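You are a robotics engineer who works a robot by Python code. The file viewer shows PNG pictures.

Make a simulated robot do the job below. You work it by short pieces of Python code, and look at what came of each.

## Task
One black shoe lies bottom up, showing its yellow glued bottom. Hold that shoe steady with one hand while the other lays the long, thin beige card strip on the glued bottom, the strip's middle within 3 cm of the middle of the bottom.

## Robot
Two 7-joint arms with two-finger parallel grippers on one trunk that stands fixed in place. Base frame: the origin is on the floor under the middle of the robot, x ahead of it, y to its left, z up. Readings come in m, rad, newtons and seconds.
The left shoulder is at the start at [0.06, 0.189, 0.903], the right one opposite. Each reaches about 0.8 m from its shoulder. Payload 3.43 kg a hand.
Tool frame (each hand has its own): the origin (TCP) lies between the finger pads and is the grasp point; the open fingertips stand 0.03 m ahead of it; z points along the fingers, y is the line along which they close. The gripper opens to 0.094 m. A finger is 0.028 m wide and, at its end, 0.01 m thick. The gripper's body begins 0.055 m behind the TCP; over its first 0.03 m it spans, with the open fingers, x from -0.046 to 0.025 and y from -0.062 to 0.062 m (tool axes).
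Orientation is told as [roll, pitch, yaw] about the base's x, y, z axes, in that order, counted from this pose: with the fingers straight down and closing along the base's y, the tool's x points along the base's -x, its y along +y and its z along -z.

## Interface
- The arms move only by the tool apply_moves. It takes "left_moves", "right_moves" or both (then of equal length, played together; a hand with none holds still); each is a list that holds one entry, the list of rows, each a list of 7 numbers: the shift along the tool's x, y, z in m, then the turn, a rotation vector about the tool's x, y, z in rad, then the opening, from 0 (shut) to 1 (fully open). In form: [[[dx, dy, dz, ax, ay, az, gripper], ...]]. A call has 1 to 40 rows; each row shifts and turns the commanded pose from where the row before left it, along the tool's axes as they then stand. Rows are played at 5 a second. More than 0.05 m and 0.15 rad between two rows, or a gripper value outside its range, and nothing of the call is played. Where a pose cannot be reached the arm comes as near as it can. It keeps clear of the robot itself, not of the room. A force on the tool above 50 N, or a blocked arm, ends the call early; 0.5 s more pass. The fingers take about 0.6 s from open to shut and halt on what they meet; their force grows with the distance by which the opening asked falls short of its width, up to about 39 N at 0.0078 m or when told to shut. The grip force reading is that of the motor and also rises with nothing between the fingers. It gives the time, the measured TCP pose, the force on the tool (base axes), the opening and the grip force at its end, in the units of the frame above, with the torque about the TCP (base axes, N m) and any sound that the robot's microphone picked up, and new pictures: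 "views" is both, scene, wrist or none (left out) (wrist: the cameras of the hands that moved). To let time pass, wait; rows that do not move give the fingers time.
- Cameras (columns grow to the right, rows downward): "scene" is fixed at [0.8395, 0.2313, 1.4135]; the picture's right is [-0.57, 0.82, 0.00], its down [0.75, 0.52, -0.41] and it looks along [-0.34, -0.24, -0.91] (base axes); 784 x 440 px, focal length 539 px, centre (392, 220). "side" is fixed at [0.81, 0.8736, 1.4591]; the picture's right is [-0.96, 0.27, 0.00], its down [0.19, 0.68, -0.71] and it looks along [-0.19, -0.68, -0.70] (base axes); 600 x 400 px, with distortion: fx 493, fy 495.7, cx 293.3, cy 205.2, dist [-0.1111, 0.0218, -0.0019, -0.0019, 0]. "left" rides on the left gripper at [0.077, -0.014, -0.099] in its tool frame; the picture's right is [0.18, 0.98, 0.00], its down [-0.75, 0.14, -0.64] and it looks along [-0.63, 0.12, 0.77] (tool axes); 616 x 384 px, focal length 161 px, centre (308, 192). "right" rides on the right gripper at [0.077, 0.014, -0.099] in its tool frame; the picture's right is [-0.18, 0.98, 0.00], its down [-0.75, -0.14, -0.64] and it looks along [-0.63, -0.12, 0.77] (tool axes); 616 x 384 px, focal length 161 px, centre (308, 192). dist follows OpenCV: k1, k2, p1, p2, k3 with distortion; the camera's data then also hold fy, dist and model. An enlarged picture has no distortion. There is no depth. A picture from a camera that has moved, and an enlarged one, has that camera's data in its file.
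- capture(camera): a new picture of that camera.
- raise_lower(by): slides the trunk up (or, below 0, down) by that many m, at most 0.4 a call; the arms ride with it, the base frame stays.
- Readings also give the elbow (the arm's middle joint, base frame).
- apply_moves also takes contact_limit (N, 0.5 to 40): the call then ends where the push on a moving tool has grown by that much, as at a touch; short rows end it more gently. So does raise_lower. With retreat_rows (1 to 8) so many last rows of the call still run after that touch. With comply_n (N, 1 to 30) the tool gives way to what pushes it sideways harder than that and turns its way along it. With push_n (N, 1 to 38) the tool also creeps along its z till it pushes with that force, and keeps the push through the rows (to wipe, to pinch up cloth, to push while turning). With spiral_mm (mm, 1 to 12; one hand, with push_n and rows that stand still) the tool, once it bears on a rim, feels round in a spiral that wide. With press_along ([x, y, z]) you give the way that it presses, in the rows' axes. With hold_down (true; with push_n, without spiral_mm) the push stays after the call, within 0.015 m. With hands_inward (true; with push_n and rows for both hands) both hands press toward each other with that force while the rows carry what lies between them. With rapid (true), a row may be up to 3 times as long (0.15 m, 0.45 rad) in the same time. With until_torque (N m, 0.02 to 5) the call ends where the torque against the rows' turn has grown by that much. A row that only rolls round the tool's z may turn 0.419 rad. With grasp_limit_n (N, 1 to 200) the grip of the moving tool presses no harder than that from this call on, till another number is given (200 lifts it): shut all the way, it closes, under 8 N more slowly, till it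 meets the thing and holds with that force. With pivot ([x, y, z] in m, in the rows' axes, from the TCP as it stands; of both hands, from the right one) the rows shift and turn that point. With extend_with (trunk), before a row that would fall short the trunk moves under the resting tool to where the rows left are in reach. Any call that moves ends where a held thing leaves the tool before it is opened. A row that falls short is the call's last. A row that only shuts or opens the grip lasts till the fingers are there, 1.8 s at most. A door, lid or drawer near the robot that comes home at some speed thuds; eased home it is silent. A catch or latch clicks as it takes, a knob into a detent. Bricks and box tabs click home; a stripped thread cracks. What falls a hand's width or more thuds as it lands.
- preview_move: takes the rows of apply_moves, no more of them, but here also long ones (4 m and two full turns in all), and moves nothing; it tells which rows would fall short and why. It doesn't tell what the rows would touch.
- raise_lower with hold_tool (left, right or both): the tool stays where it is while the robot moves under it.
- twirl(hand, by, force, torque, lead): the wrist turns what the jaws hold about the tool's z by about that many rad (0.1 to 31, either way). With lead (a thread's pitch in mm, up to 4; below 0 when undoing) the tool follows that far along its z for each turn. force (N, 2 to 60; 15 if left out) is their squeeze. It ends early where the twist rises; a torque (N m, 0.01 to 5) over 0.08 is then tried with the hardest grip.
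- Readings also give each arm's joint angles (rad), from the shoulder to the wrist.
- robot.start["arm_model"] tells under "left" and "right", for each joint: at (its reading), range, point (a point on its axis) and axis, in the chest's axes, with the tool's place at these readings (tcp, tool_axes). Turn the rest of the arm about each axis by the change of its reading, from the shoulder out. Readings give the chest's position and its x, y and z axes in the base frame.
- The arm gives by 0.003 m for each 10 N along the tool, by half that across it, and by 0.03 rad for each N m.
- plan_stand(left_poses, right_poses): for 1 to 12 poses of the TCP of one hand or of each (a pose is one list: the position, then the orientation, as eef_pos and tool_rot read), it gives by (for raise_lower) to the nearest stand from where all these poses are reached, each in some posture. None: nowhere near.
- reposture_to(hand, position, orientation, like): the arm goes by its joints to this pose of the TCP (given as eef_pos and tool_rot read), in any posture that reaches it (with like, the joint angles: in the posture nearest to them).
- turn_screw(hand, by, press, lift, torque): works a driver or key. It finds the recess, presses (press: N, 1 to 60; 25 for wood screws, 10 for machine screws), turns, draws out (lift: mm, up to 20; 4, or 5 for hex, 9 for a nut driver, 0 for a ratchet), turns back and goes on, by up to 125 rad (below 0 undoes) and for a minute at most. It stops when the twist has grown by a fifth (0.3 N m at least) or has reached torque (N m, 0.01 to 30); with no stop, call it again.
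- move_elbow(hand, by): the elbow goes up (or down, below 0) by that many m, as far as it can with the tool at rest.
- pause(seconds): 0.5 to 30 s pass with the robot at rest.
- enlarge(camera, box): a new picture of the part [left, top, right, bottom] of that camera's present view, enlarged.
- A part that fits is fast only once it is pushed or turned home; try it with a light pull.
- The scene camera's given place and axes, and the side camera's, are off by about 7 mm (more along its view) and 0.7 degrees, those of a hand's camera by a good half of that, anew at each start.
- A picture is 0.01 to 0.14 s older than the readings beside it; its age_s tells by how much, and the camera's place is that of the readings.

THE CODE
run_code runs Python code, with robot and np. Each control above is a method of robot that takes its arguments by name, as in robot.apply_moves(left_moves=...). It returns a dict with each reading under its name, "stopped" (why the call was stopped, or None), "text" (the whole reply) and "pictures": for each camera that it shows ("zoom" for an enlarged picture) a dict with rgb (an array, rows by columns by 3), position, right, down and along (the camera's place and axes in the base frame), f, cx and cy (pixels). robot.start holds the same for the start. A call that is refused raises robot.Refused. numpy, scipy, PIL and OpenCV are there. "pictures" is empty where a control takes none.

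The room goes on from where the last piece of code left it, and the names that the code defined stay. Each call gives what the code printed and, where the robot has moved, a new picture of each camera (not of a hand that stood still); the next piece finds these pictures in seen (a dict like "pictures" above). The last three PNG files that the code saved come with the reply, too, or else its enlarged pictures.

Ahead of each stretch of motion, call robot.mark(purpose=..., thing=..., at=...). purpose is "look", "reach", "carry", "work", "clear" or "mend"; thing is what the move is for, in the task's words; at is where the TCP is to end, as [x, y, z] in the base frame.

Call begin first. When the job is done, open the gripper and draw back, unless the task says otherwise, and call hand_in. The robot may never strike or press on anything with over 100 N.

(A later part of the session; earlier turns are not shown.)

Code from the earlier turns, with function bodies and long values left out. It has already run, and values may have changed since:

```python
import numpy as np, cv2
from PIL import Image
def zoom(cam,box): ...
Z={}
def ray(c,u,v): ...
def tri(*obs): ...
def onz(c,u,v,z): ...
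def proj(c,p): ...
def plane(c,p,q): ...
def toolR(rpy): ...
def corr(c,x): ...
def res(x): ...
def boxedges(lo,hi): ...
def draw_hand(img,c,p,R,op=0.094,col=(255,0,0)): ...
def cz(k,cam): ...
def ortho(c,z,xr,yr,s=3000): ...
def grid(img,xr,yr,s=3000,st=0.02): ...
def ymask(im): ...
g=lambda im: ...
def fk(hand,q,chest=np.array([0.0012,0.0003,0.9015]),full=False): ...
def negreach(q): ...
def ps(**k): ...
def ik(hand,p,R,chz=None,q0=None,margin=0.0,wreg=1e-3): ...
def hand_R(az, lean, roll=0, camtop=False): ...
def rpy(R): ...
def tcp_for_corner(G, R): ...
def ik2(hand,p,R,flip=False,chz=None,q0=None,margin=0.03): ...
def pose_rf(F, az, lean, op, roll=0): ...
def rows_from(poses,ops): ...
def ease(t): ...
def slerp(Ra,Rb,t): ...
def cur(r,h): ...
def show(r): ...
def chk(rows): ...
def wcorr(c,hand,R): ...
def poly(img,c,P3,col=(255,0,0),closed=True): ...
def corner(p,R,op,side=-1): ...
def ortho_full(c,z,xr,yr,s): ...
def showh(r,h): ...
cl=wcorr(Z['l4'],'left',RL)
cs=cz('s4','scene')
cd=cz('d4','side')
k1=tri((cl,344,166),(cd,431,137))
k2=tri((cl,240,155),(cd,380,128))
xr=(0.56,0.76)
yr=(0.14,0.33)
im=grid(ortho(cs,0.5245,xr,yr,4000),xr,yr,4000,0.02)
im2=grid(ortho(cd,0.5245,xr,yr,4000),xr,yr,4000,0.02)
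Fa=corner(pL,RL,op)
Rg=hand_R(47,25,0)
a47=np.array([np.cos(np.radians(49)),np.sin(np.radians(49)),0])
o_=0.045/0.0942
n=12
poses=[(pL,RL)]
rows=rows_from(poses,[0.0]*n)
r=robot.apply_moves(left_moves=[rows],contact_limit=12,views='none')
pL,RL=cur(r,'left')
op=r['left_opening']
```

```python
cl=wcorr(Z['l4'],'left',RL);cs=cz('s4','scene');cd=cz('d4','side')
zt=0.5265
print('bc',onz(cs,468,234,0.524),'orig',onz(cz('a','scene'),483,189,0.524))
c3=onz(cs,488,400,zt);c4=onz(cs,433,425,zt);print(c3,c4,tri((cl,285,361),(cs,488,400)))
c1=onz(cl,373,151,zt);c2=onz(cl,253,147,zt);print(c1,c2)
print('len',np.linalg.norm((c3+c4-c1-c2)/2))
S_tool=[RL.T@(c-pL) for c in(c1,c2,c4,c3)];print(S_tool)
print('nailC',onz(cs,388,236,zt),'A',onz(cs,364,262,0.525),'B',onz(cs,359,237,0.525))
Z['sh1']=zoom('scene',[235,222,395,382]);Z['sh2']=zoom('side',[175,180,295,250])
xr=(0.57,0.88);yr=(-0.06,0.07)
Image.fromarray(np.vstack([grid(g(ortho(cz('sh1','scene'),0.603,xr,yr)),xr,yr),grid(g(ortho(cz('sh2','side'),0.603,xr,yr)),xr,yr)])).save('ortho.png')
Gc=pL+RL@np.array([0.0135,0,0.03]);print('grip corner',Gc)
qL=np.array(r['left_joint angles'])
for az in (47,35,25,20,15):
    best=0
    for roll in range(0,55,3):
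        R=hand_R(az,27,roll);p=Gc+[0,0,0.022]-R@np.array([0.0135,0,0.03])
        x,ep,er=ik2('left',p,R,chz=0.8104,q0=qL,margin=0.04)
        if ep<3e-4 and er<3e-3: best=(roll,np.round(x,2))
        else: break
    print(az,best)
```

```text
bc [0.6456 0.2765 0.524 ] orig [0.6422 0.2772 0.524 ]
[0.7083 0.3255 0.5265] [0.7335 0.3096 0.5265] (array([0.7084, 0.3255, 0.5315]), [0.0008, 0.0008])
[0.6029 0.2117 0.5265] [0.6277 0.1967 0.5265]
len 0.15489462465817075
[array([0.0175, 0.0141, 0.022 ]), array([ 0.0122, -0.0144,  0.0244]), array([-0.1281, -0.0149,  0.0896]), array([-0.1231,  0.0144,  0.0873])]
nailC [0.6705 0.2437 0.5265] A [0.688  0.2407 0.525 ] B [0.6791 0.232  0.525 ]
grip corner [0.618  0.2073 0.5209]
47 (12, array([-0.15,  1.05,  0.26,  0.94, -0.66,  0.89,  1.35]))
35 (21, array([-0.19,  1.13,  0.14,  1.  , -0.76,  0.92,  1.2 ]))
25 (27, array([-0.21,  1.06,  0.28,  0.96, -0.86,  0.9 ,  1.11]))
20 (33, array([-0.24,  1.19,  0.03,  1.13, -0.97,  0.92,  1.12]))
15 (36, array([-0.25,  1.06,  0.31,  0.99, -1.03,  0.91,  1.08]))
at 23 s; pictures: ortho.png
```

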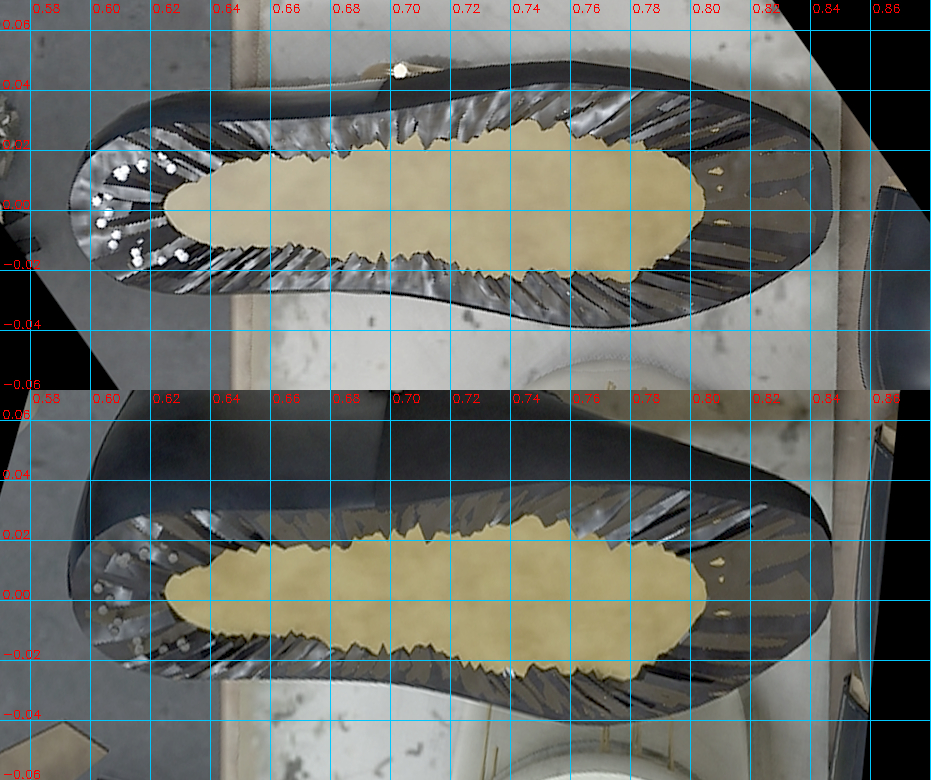

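```python
kc=np.array([0.0135,0,0.03])
def lp(G,az,lean,roll):
    R=hand_R(az,lean,roll);return (np.array(G)-R@kc,R)
n=14;poses=[(pL,RL)]
for i in range(1,n+1):
    t=i/n;u=ease(np.clip((t-0.12)/0.88,0,1));h=ease(np.clip(t/0.35,0,1))
    poses.append(lp(Gc+np.array([0.0*u,0.008*u,0.020*h]),47-28*u,25+2.5*h,32*u))
rows=rows_from(poses,[0.0]*n)+[[0,0,0,0,0,0,0.0]];chk(rows)
p_,R_=poses[-1]
for nm,v in dict(cam=[0.085,-0.014,-0.11],body=[0.025,-0.062,-0.055],fl=[0,-0.045,-0.13],wr=[0,0,-0.205],rf=[0.014,-0.0235,0.03],nail=[-0.042,-0.015,0.05],far=S_tool[2]).items(): print(nm,p_+R_@np.array(v))
pv=robot.preview_move(left_moves=[rows])['text'];print(pv)
if 'every row is in reach' in pv:
    robot.mark(purpose='carry',thing='long beige card strip (tilt a stray nail back by the heap)',at=[float(v) for v in p_])
    r=robot.apply_moves(left_moves=[rows],views='none');showh(r,'left')
    pL,RL=cur(r,'left')
    Z['l4']=zoom('left',[240,110,380,220]);Z['s4']=zoom('scene',[385,310,505,435]);Z['d4']=zoom('side',[220,258,310,330])
```

```text
15 max step 0.006031119889718914 0.08987489621736058
cam [0.5165 0.1167 0.6108]
body [0.6004 0.1144 0.5675]
fl [0.5974 0.0848 0.6427]
wr [0.5637 0.0763 0.723 ]
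rf [0.624  0.1964 0.5283]
nail [0.6787 0.2184 0.5396]
far [0.7691 0.2469 0.5436]
every row is in reach
t: 26.5
left_eef_pos: [0.6239, 0.1964, 0.5687]
left_tool_rot: [0.613, -0.405, 0.066]
left_wrist_force: [-0.1, -0.4, -1.0]
left_ft_torque: [0.0, 0.02, -0.02]
left_opening: 0.0268
left_finger_force: 9.3
left_joint angles: [-0.223, 1.045, 0.314, 0.988, -0.979, 0.888, 1.103]
left_elbow: [0.3532, 0.1232, 0.8876]
left joints allow a turn about the tool's z of: [4.014, -1.92]
trunk travel left (down, up): [-0.382, 0.608]
chest position: [0.0005, 0.0009, 0.8099]
chest axes: [[1.0, 0.0, -0.002], [0.0, 1.0, -0.0001], [0.002, 0.0001, 1.0]]
at 27 s; pictures: scene, left, side, 102_zoom.png, 103_zoom.png, 104_zoom.png
```

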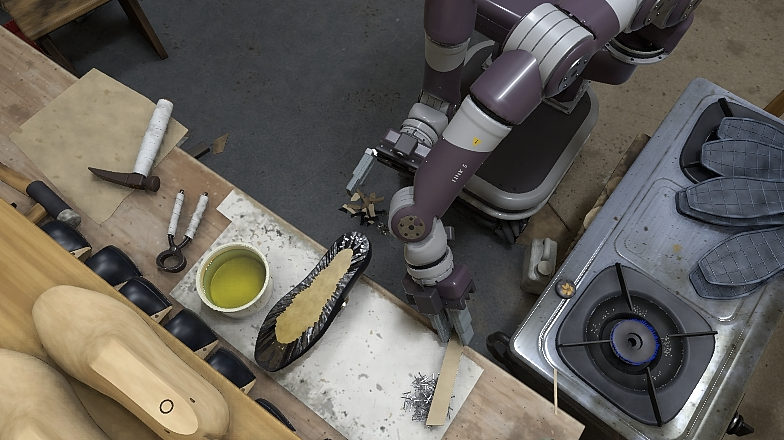

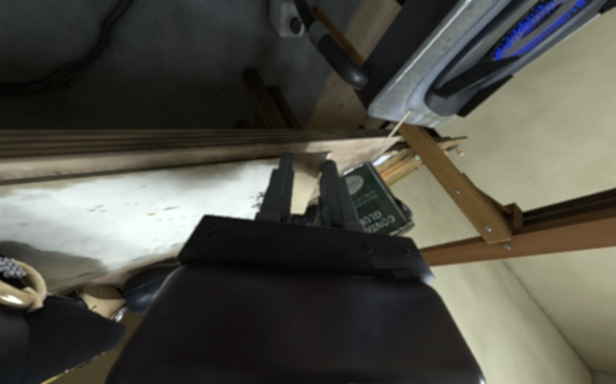

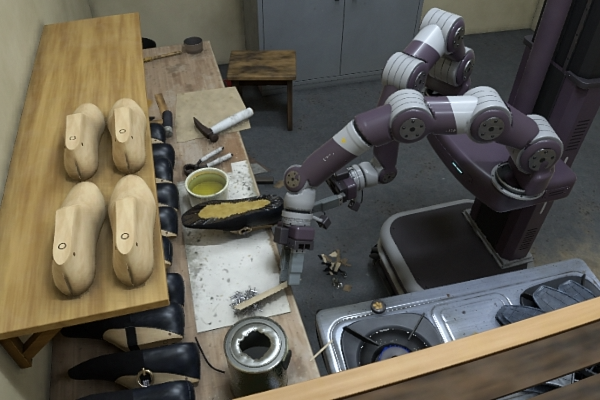

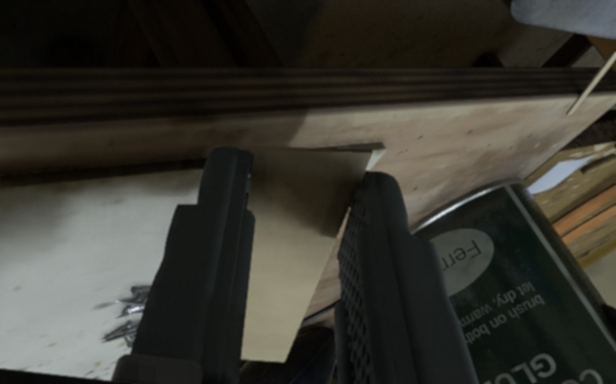

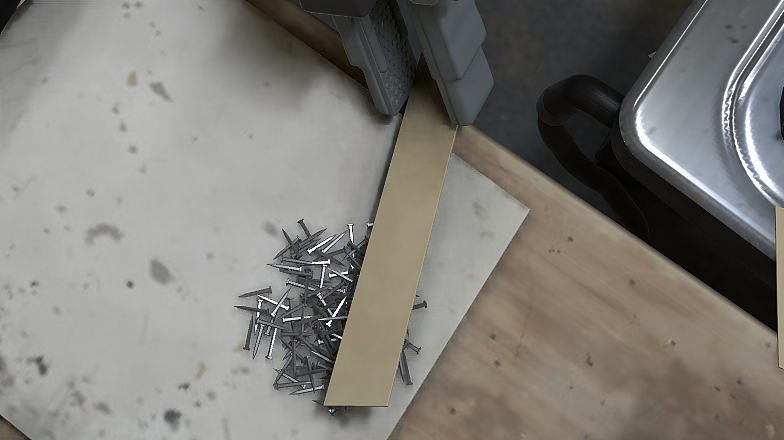

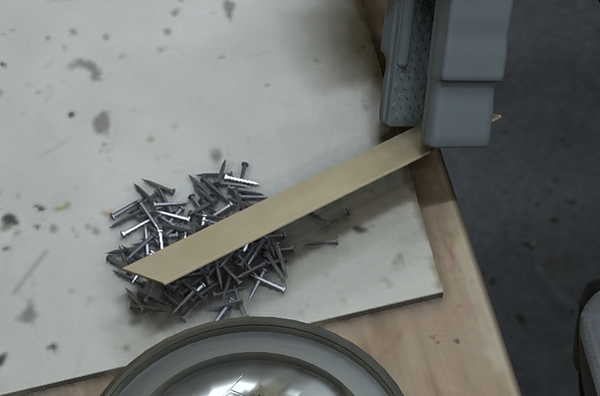

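```python
pL,RL=cur(r,'left');Gc=pL+RL@kc
rr_=robot.capture(camera='right');print([k for k in rr_.keys()])
pR,RR=cur(r,'right')
N=18;Gt=np.array([0.647,0.002,0.640]);Lposes=[(pL,RL)];Rposes=[(pR,RR)]
pT=np.array([0.628,0.002,0.580]);RT=hand_R(0,88)
for i in range(1,N+1):
    t=i/N;u=ease(np.clip((t-0.12)/0.88,0,1));h=ease(np.clip(t/0.6,0,1));w=ease(np.clip(t/0.6,0,1))
    G=Gc+(Gt-Gc)*u;G[2]=Gc[2]+(Gt[2]-Gc[2])*h+0.012*np.sin(np.pi*t)**2
    Lposes.append(lp(G,19*(1-ease(t)),27.5-2.5*ease(t),32*(1-w)))
    s=ease(t);v=ease(np.clip(t/0.55,0,1))
    p=pR+(pT-pR)*np.array([s,v,v]);Rposes.append((p,slerp(RR,RT,v)))
def boxpts(lo,hi,n=5):
    return np.array(np.meshgrid(*[np.linspace(a,b,n) for a,b in zip(lo,hi)])).reshape(3,-1).T
def handpts(op,side):
    return np.vstack([boxpts([-.014,op/2,-.06],[.014,op/2+.02,.03]),boxpts([-.014,-op/2-.02,-.06],[.014,-op/2,.03]),boxpts([-.046,-.062,-.12],[.025,.062,-.055],7),
      boxpts([.06,side*0.014-.025,-.13],[.10,side*0.014+.025,-.09]),boxpts([-.045,-.05,-.25],[.045,.05,-.12],7)])
from scipy.spatial import cKDTree
HL=np.vstack([handpts(0.027,-1),np.array([S_tool[0]*(1-a)+S_tool[3]*a for a in np.linspace(0,1,10)]),np.array([S_tool[1]*(1-a)+S_tool[2]*a for a in np.linspace(0,1,10)])]);HR=handpts(0.094,1)
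shoe=cKDTree(boxpts([0.59,-0.04,0.524],[0.85,0.045,0.608],25))
for (a,A_),(b,B_) in zip(Lposes,Rposes):
    PL=a+HL@A_.T;PR=b+HR@B_.T
    print(round(cKDTree(PR).query(PL)[0].min(),3),round(shoe.query(PL)[0].min(),3),end=' | ')
lr=rows_from(Lposes,[0.0]*N);rr=rows_from(Rposes,[1.0]*N);chk(lr);chk(rr)
pv=robot.preview_move(left_moves=[lr],right_moves=[rr])['text'];print(pv)
```

```text
['stopped', 'text', 'taken', 'pictures']
0.036 0.03 | 0.038 0.033 | 0.044 0.042 | 0.055 0.054 | 0.062 0.063 | 0.064 0.068 | 0.062 0.075 | 0.065 0.085 | 0.074 0.075 | 0.069 0.062 | 0.065 0.052 | 0.061 0.044 | 0.057 0.041 | 0.054 0.039 | 0.052 0.037 | 0.05 0.035 | 0.049 0.033 | 0.049 0.032 | 0.049 0.032 | 18 max step 0.020479011434434556 0.08060992522304641
18 max step 0.010424986430013492 0.016852934348562505
every row is in reach
at 27 s; pictures: scene, side
```

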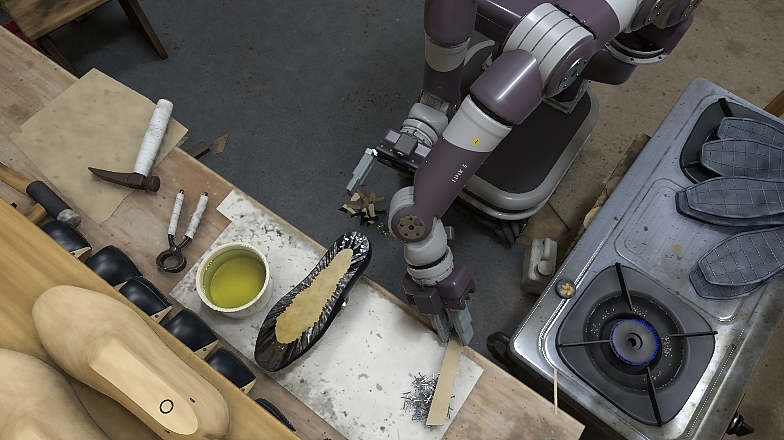

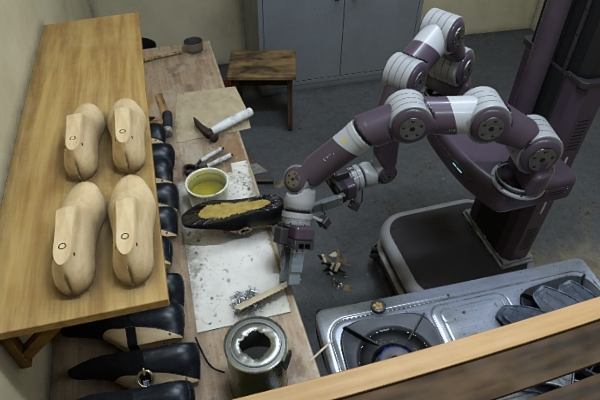

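```python
robot.mark(purpose='carry',thing='long beige card strip to the shoe; right hand to the shoe heel',at=[float(v) for v in Lposes[-1][0]])
r=robot.apply_moves(left_moves=[lr],right_moves=[rr],views='none');show(r)
pL,RL=cur(r,'left');pR,RR=cur(r,'right');print(pL+RL@kc)
Z['r3']=zoom('right',[220,60,420,240]);Z['s4']=zoom('scene',[235,200,415,382]);Z['d4']=zoom('side',[175,150,335,260])
c=wcorr(Z['r3'],'right',RR);img=np.ascontiguousarray(g(Z['r3']['rgb']));draw_hand(img,c,pR,RR,col=(0,255,0))
for z in (0.595,0.58,0.565):
    poly(img,c,[[0.625,-0.030,z],[0.625,0.034,z]],closed=False)
poly(img,c,[[0.594,0.002,0.53],[0.594,0.002,0.601]],closed=False)
Image.fromarray(img).save('r3.png');Image.fromarray(g(Z['s4']['rgb'])).save('s4.png');Image.fromarray(g(Z['d4']['rgb'])).save('d4.png')
```

```text
t: 30.6
left_eef_pos: [0.6444, 0.0021, 0.6729]
left_tool_rot: [0.001, -0.439, -0.004]
left_wrist_force: [-0.8, 0.0, 1.3]
left_ft_torque: [0.02, -0.01, -0.01]
left_opening: 0.0268
left_finger_force: 10.1
left_joint angles: [-0.36, 0.881, 0.159, 1.042, -0.244, 0.658, 0.518]
left_elbow: [0.3177, 0.0912, 0.9593]
right_eef_pos: [0.6271, 0.0016, 0.5791]
right_tool_rot: [0.05, -1.532, -0.049]
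right_wrist_force: [-0.2, -0.2, 0.6]
right_ft_torque: [-0.04, 0.01, 0.01]
right_opening: 0.0938
right_finger_force: 0.0
right_joint angles: [-0.487, 1.0, 0.778, 1.009, 0.52, -1.225, -0.171]
right_elbow: [0.3079, -0.0573, 0.8297]
left joints allow a turn about the tool's z of: [3.491, -2.443]
right joints allow a turn about the tool's z of: [3.316, -2.793]
trunk travel left (down, up): [-0.382, 0.608]
chest position: [0.0007, 0.0007, 0.8099]
chest axes: [[1.0, 0.0, -0.0023], [0.0, 1.0, 0.0001], [0.0023, -0.0001, 1.0]]
[0.6449 0.0021 0.64  ]
at 31 s; pictures: scene, right, left, side, r3.png, s4.png, d4.png
```

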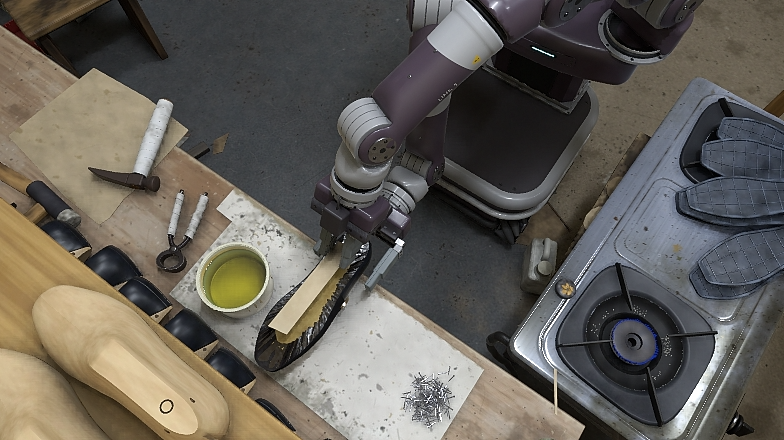

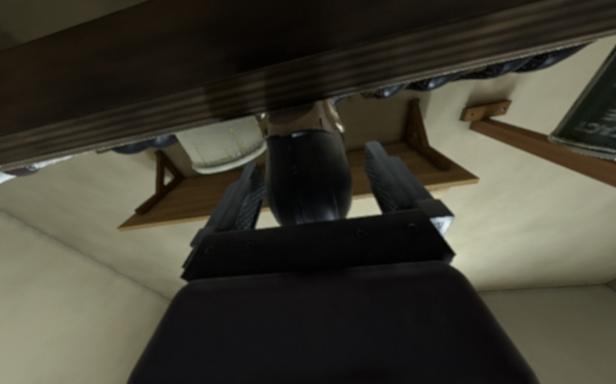

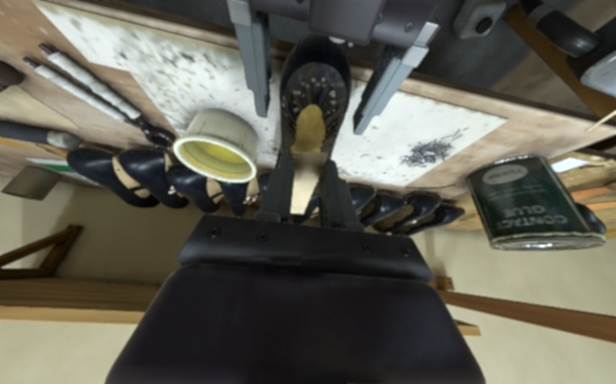

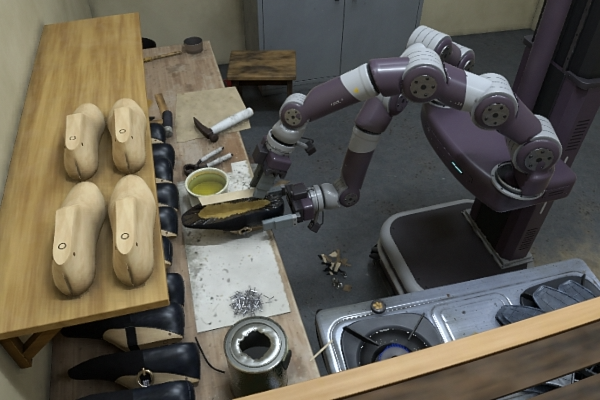

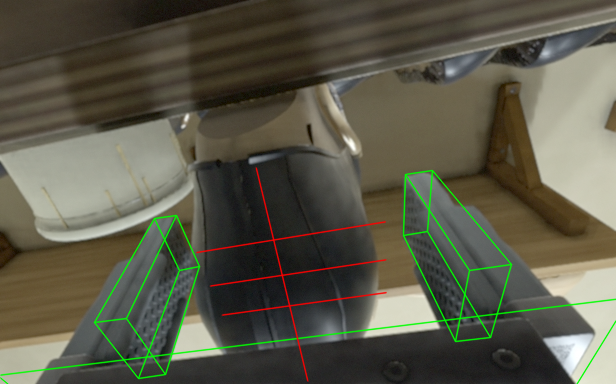

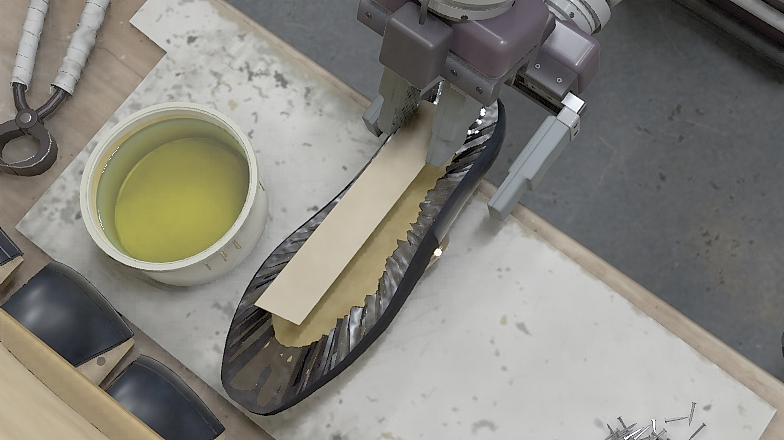

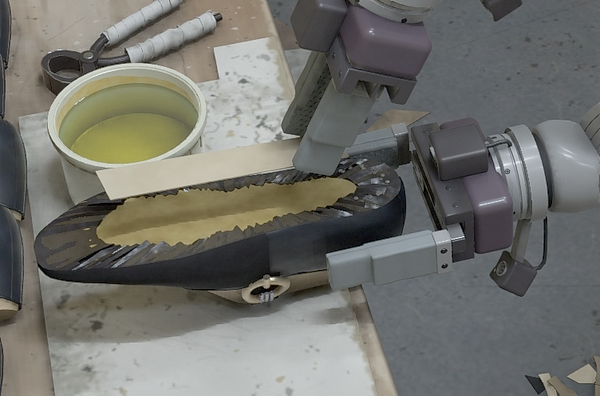

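```python
Z['l4']=zoom('left',[215,0,435,150]);cl=wcorr(Z['l4'],'left',RL)
xr=(0.56,0.70);yr=(-0.075,0.075)
im=grid(g(ortho(cl,0.592,xr,yr,5000)),xr,yr,5000,0.02)
Image.fromarray(im).save('heel.png')
cs=cz('s4','scene');cd=cz('d4','side')
print(tri((cs,254,304),(cd,96,171)),tri((cs,299,324),(cd,110,200)))
print([pL+RL@s for s in S_tool])
```

```text
(array([ 0.7982, -0.013 ,  0.6459]), [0.0, 0.0]) (array([0.7925, 0.0161, 0.645 ]), [0.0005, 0.0005])
[array([0.6379, 0.0162, 0.6456]), array([ 0.6437, -0.0123,  0.6456]), array([ 0.7984, -0.0134,  0.6462]), array([0.793 , 0.016 , 0.6462])]
at 31 s; pictures: heel.png
```

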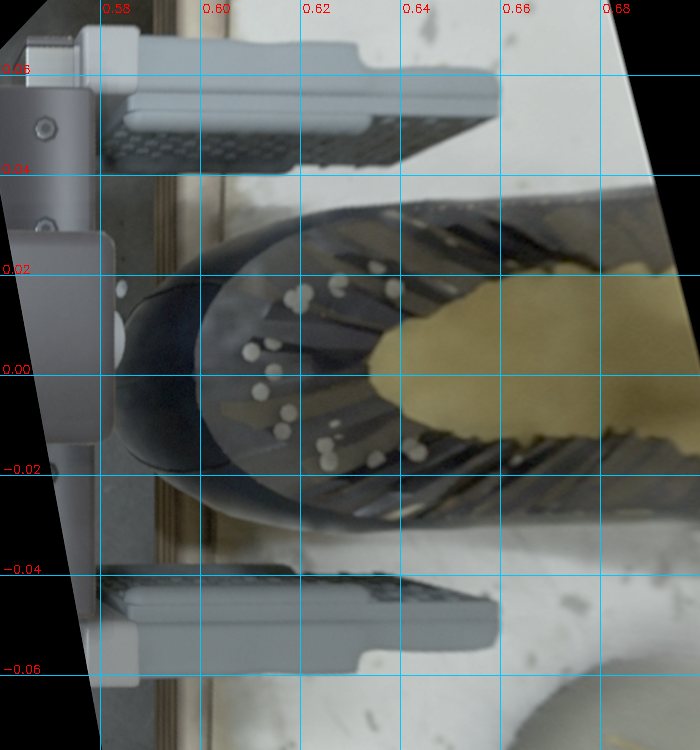

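```python
d=RR.T@np.array([0,-0.0015,0])
rows=[[float(d[0]),float(d[1]),float(d[2]),0,0,0,0.85],[0,0,0,0,0,0,0.76],[0,0,0,0,0,0,0.0],[0,0,0,0,0,0,0.0]]
robot.mark(purpose='work',thing='black shoe: hold it steady',at=[float(v) for v in pR+[0,-0.0015,0]])
r=robot.apply_moves(right_moves=[rows],grasp_limit_n=15,views='none');show(r)
pL,RL=cur(r,'left');pR,RR=cur(r,'right')
Z['l4']=zoom('left',[215,0,435,150]);cl=wcorr(Z['l4'],'left',RL)
Image.fromarray(grid(g(ortho(cl,0.592,xr,yr,5000)),xr,yr,5000,0.02)).save('heel.png')
Z['d4']=zoom('side',[175,150,335,260]);Image.fromarray(g(Z['d4']['rgb'])).save('d4.png')
```

```text
t: 32.6
left_eef_pos: [0.6444, 0.0024, 0.673]
left_tool_rot: [0.001, -0.439, -0.004]
left_wrist_force: [0.5, 0.4, -0.1]
left_mean force: [0.09, 0.15, -0.06]
left_ft_torque: [0.0, 0.03, -0.03]
left_opening: 0.0268
left_finger_force: 9.7
left_joint angles: [-0.36, 0.881, 0.159, 1.042, -0.244, 0.658, 0.518]
left_elbow: [0.3202, 0.093, 0.9607]
right_eef_pos: [0.6275, -0.0004, 0.5794]
right_tool_rot: [0.0, -1.538, 0.003]
right_wrist_force: [-0.2, 0.5, -0.3]
right_mean force: [0.54, -0.02, 0.17]
right_ft_torque: [0.01, -0.04, 0.02]
right_opening: 0.0682
right_finger_force: 15.7
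right_joint angles: [-0.482, 1.0, 0.78, 1.009, 0.511, -1.229, -0.169]
right_elbow: [0.3116, -0.0572, 0.8278]
right joints allow a turn about the tool's z of: [3.142, -2.793]
trunk travel left (down, up): [-0.382, 0.608]
chest position: [0.0008, 0.0008, 0.8099]
chest axes: [[1.0, 0.0001, -0.0023], [-0.0001, 1.0, 0.0], [0.0023, 0.0, 1.0]]
at 33 s; pictures: scene, right, side, heel.png, d4.png
```

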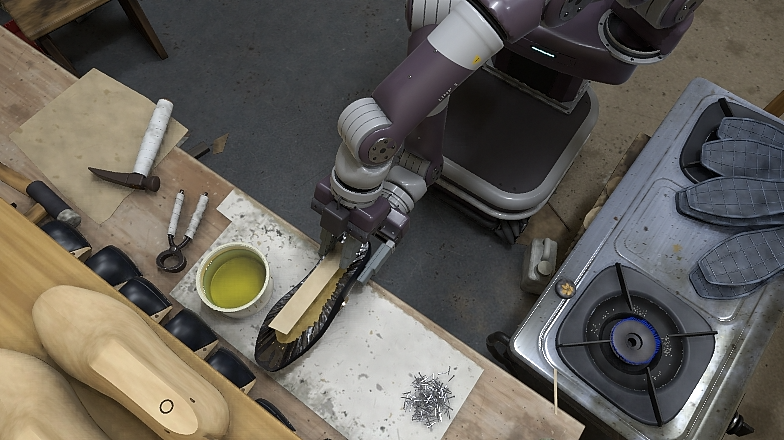

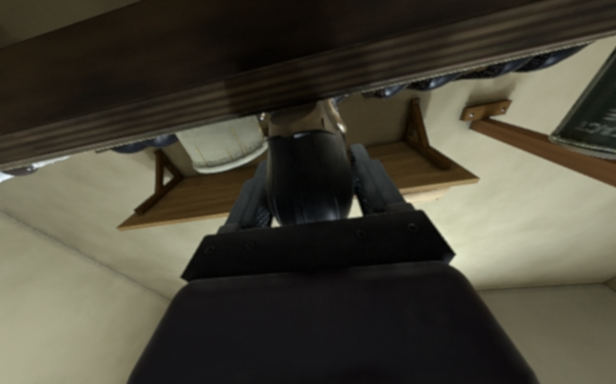

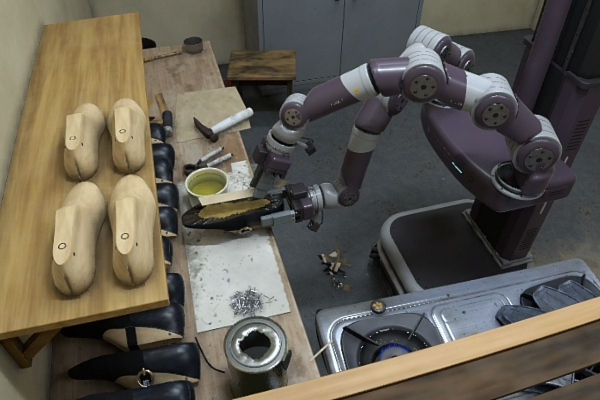

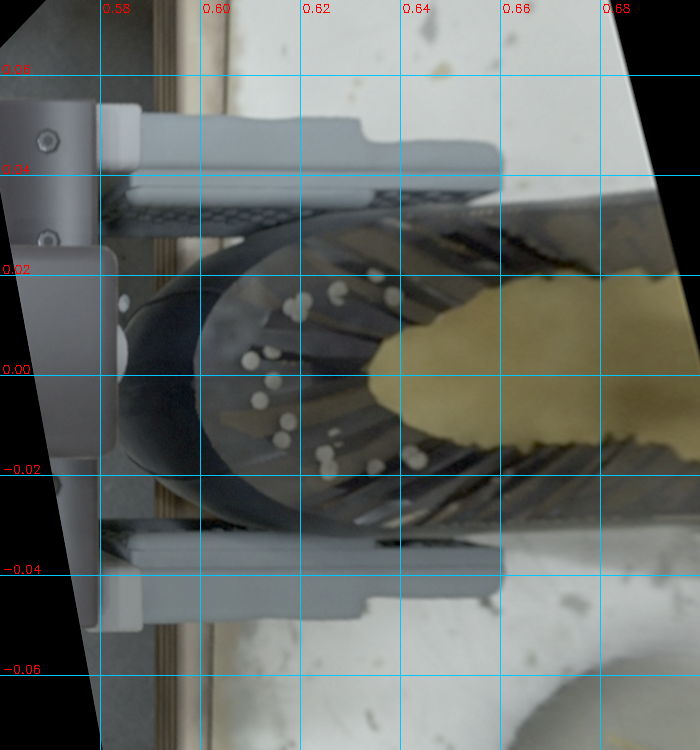

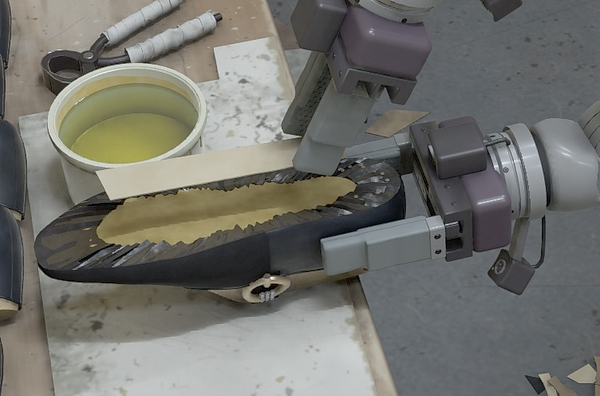

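```python
Gc=pL+RL@kc;Rq=hand_R(0.2,24.4,0)
zs=[0.637,0.632,0.627,0.622,0.617,0.613,0.610,0.608,0.6065,0.605,0.6037,0.6025,0.6013,0.600,0.599,0.598,0.597]
poses=[(pL,RL)]
for i,z in enumerate(zs):
    w=ease(min(1,(i+1)/6));R=slerp(RL,Rq,w);G=Gc*(1-w)+np.array([0.647,0.0008,0])*w;G[2]=z
    poses.append((G-R@kc,R))
rows=rows_from(poses,[0.0]*len(zs));chk(rows)
robot.mark(purpose='carry',thing='long beige card strip: lay it on the glued bottom',at=[float(v) for v in poses[12][0]])
r=robot.apply_moves(left_moves=[rows],contact_limit=2.0,views='none');show(r)
pL,RL=cur(r,'left');pR,RR=cur(r,'right');print(pL+RL@kc)
Z['l4']=zoom('left',[235,90,385,220]);Z['s4']=zoom('scene',[235,200,415,382]);Z['d4']=zoom('side',[175,170,305,250])
for k in('l4','s4','d4'): Image.fromarray(g(Z[k]['rgb'])).save(k+'.png')
```

```text
17 max step 0.00505000586443012 0.003598904803522013
t: 35.8
left_eef_pos: [0.6496, 0.0017, 0.6364]
left_tool_rot: [-0.001, -0.425, 0.0]
left_wrist_force: [-0.1, 0.0, -0.3]
left_ft_torque: [-0.01, -0.04, -0.01]
left_opening: 0.0268
left_finger_force: 9.9
left_joint angles: [-0.358, 0.956, 0.171, 1.002, -0.253, 0.627, 0.536]
left_elbow: [0.3322, 0.0894, 0.9411]
right_eef_pos: [0.6274, -0.0005, 0.5794]
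right_tool_rot: [-0.014, -1.537, 0.018]
right_wrist_force: [-0.2, 0.4, 0.0]
right_ft_torque: [-0.02, -0.03, 0.05]
right_opening: 0.0682
right_finger_force: 15.6
right_joint angles: [-0.482, 1.0, 0.78, 1.011, 0.511, -1.229, -0.169]
right_elbow: [0.3116, -0.0572, 0.8278]
left joints allow a turn about the tool's z of: [3.491, -2.443]
trunk travel left (down, up): [-0.383, 0.607]
chest position: [0.0007, 0.0008, 0.8099]
chest axes: [[1.0, 0.0, -0.0022], [0.0, 1.0, 0.0], [0.0022, 0.0, 1.0]]
stopped in row 13 (left hand): the force on the tool changed by as much as was asked; the commanded pose now lies on the row's line, as far along as the tool got
[0.6497 0.0017 0.6035]
at 36 s; pictures: scene, left, side, l4.png, s4.png, d4.png
```

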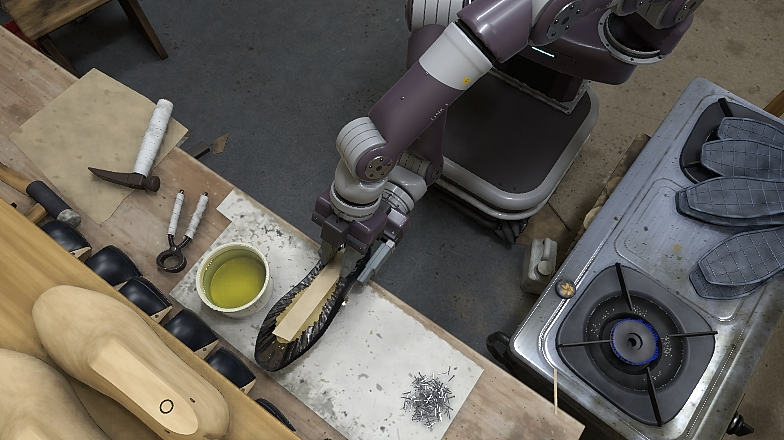

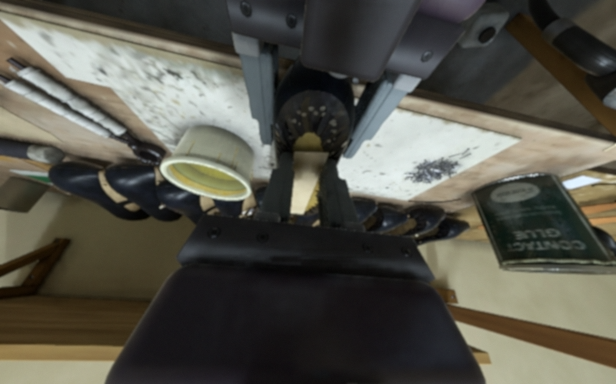

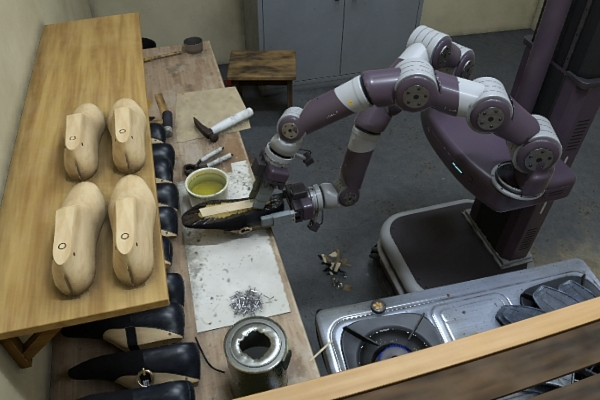

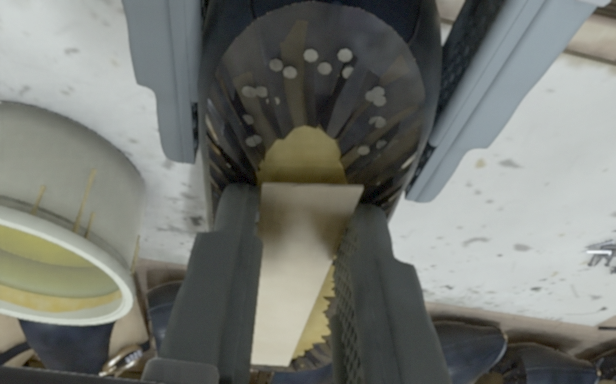

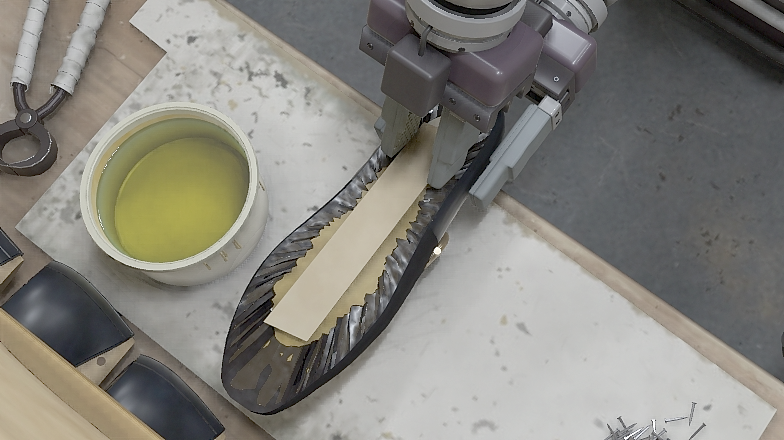

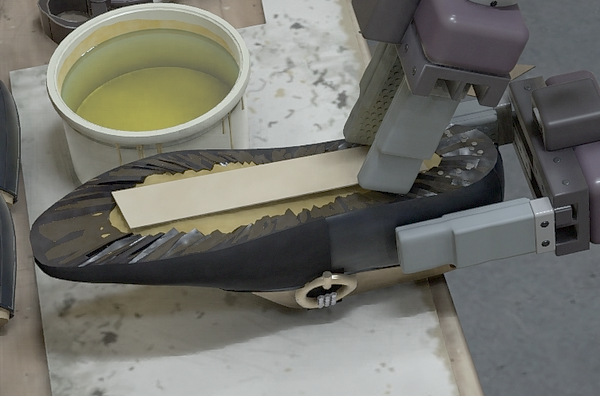

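```python
n=13;poses=[(pL,RL)]*4;ops=[0.36,0.42,0.42]
pE=np.array([0.56,0.15,0.745])
for i in range(1,n+1):
    t=i/n;u=ease(np.clip((t-0.2)/0.8,0,1));h=ease(np.clip(t/0.85,0,1))
    p=pL+(pE-pL)*np.array([u,u,h]);poses.append((p,RL));ops.append(0.42 if i<4 else min(1.0,0.42+0.1*(i-3)))
rows=rows_from(poses,ops);chk(rows)
pv=robot.preview_move(left_moves=[rows])['text'];print(pv)
if 'every row is in reach' in pv:
    robot.mark(purpose='clear',thing='long beige card strip',at=[float(v) for v in pE])
    r=robot.apply_moves(left_moves=[rows],views='none');show(r)
    pL,RL=cur(r,'left');pR,RR=cur(r,'right')
    Z['sh1']=zoom('scene',[235,222,395,382]);Z['sh2']=zoom('side',[175,180,295,250])
    xr=(0.57,0.88);yr=(-0.06,0.07)
    Image.fromarray(np.vstack([grid(g(ortho(cz('sh1','scene'),0.605,xr,yr)),xr,yr),grid(g(ortho(cz('sh2','side'),0.605,xr,yr)),xr,yr)])).save('ortho.png')
    Image.fromarray(g(Z['sh2']['rgb'])).save('d4.png')
```

```text
16 max step 0.02794342820210304 0.0
every row is in reach
t: 39.7
left_eef_pos: [0.5576, 0.149, 0.7454]
left_tool_rot: [-0.002, -0.425, 0.004]
left_wrist_force: [0.5, -0.1, -0.6]
left_ft_torque: [-0.02, -0.01, 0.03]
left_opening: 0.0943
left_finger_force: 0.0
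left_joint angles: [-0.098, 0.346, 0.295, 1.569, -0.084, 0.51, 0.164]
left_elbow: [0.2345, 0.1712, 1.066]
right_eef_pos: [0.6277, -0.0005, 0.5793]
right_tool_rot: [-0.052, -1.537, 0.05]
right_wrist_force: [1.1, -0.2, 0.0]
right_ft_torque: [-0.08, -0.08, 0.01]
right_opening: 0.0682
right_finger_force: 15.2
right_joint angles: [-0.482, 1.002, 0.778, 1.007, 0.513, -1.229, -0.171]
right_elbow: [0.3116, -0.0572, 0.8278]
left joints allow a turn about the tool's z of: [3.142, -2.793]
trunk travel left (down, up): [-0.383, 0.607]
chest position: [0.0005, 0.0011, 0.8099]
chest axes: [[1.0, 0.0, -0.002], [0.0, 1.0, -0.0003], [0.002, 0.0003, 1.0]]
at 40 s; pictures: scene, left, side, ortho.png, d4.png
```

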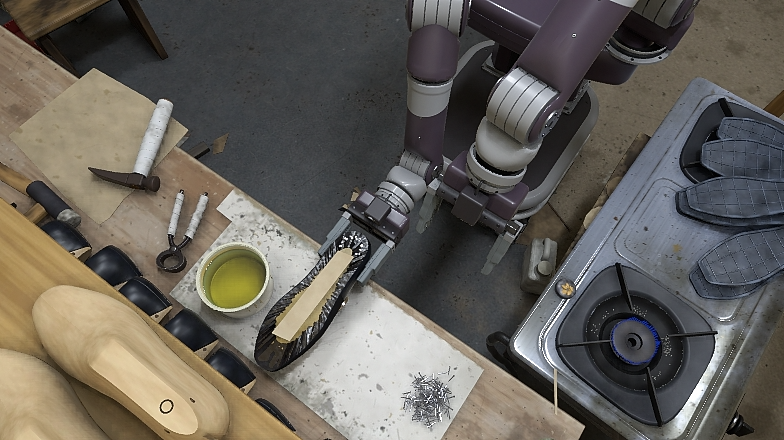

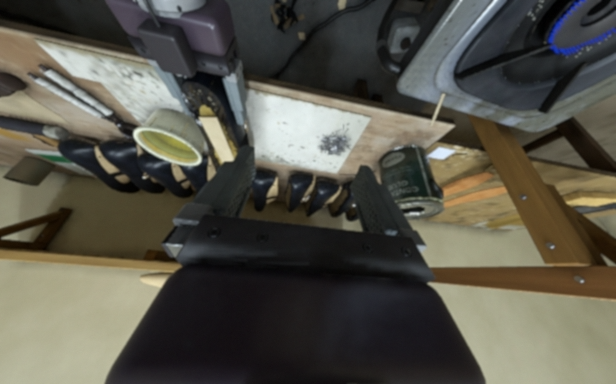

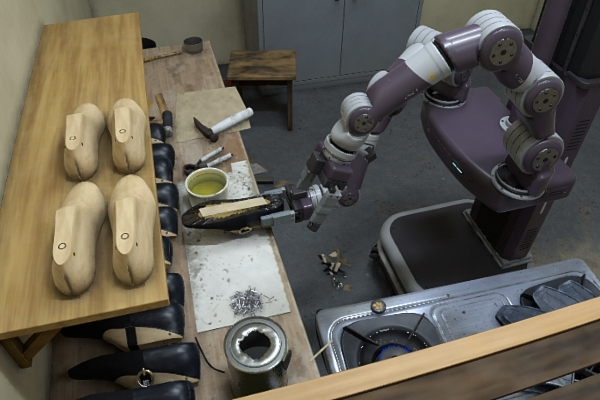

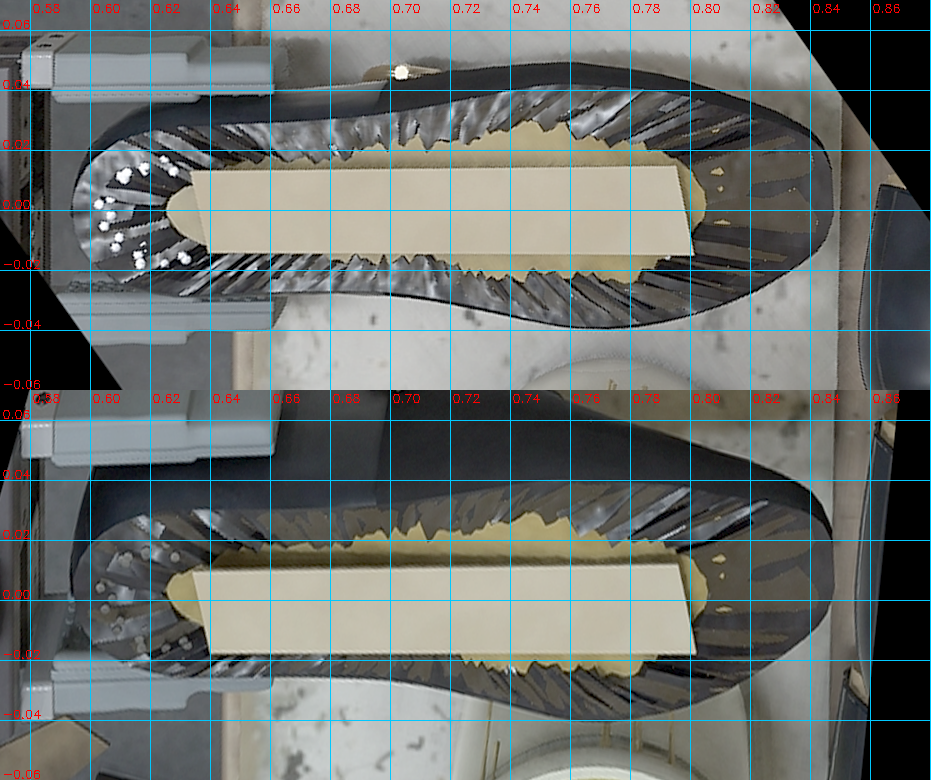

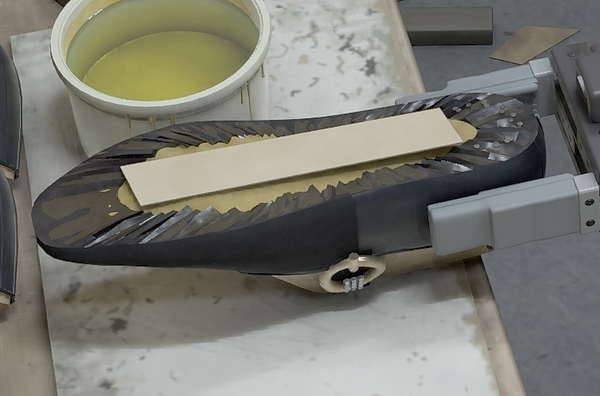

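```python
n=11;poses=[(pR,RR)]*5;ops=[0.77,0.84,0.92,1.0]
pE=np.array([0.50,-0.03,0.59])
for i in range(1,n+1):
    t=i/n;s=ease(t);v=ease(np.clip((t-0.55)/0.45,0,1))
    poses.append((pR+(pE-pR)*np.array([s,v,v]),RR));ops.append(1.0)
rows=rows_from(poses,ops);chk(rows)
pv=robot.preview_move(right_moves=[rows])['text'];print(pv)
if 'every row is in reach' in pv:
    robot.mark(purpose='clear',thing='black shoe',at=[float(v) for v in pE])
    r=robot.apply_moves(right_moves=[rows],views='none');show(r)
    Z['sh1']=zoom('scene',[235,222,395,382]);Z['sh2']=zoom('side',[175,180,295,250])
    xr=(0.57,0.88);yr=(-0.06,0.07)
    Image.fromarray(np.vstack([grid(g(ortho(cz('sh1','scene'),0.605,xr,yr)),xr,yr),grid(g(ortho(cz('sh2','side'),0.605,xr,yr)),xr,yr)])).save('ortho.png')
    Image.fromarray(g(Z['sh2']['rgb'])).save('d4.png')
    Z['n5']=zoom('scene',[375,295,505,430]);xr=(0.62,0.80);yr=(0.17,0.30)
    Image.fromarray(np.hstack([grid(ortho(cz('d','scene'),0.5245,xr,yr,4000),xr,yr,4000,0.02),grid(ortho(cz('n5','scene'),0.5245,xr,yr,4000),xr,yr,4000,0.02)])).save('nails.png')
```

```text
15 max step 0.01736566491359881 0.0
every row is in reach
t: 43.1
left_eef_pos: [0.5576, 0.1488, 0.7453]
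left_tool_rot: [0.0, -0.422, 0.003]
left_wrist_force: [0.2, 0.1, 0.2]
left_ft_torque: [-0.02, -0.02, 0.0]
left_opening: 0.0943
left_finger_force: 0.0
left_joint angles: [-0.098, 0.349, 0.293, 1.567, -0.084, 0.511, 0.164]
left_elbow: [0.2345, 0.1712, 1.066]
right_eef_pos: [0.4985, -0.0299, 0.5906]
right_tool_rot: [0.012, -1.538, -0.009]
right_wrist_force: [0.5, 0.3, -0.2]
right_ft_torque: [0.0, 0.01, 0.03]
right_opening: 0.0938
right_finger_force: 0.0
right_joint angles: [-0.595, 0.686, 1.079, 1.386, 0.593, -1.546, 0.005]
right_elbow: [0.2677, -0.0486, 0.869]
right joints allow a turn about the tool's z of: [3.142, -2.967]
trunk travel left (down, up): [-0.383, 0.607]
chest position: [0.0002, 0.001, 0.8099]
chest axes: [[1.0, 0.0, -0.0016], [0.0, 1.0, -0.0003], [0.0016, 0.0003, 1.0]]
at 43 s; pictures: scene, right, side, ortho.png, d4.png, nails.png
```

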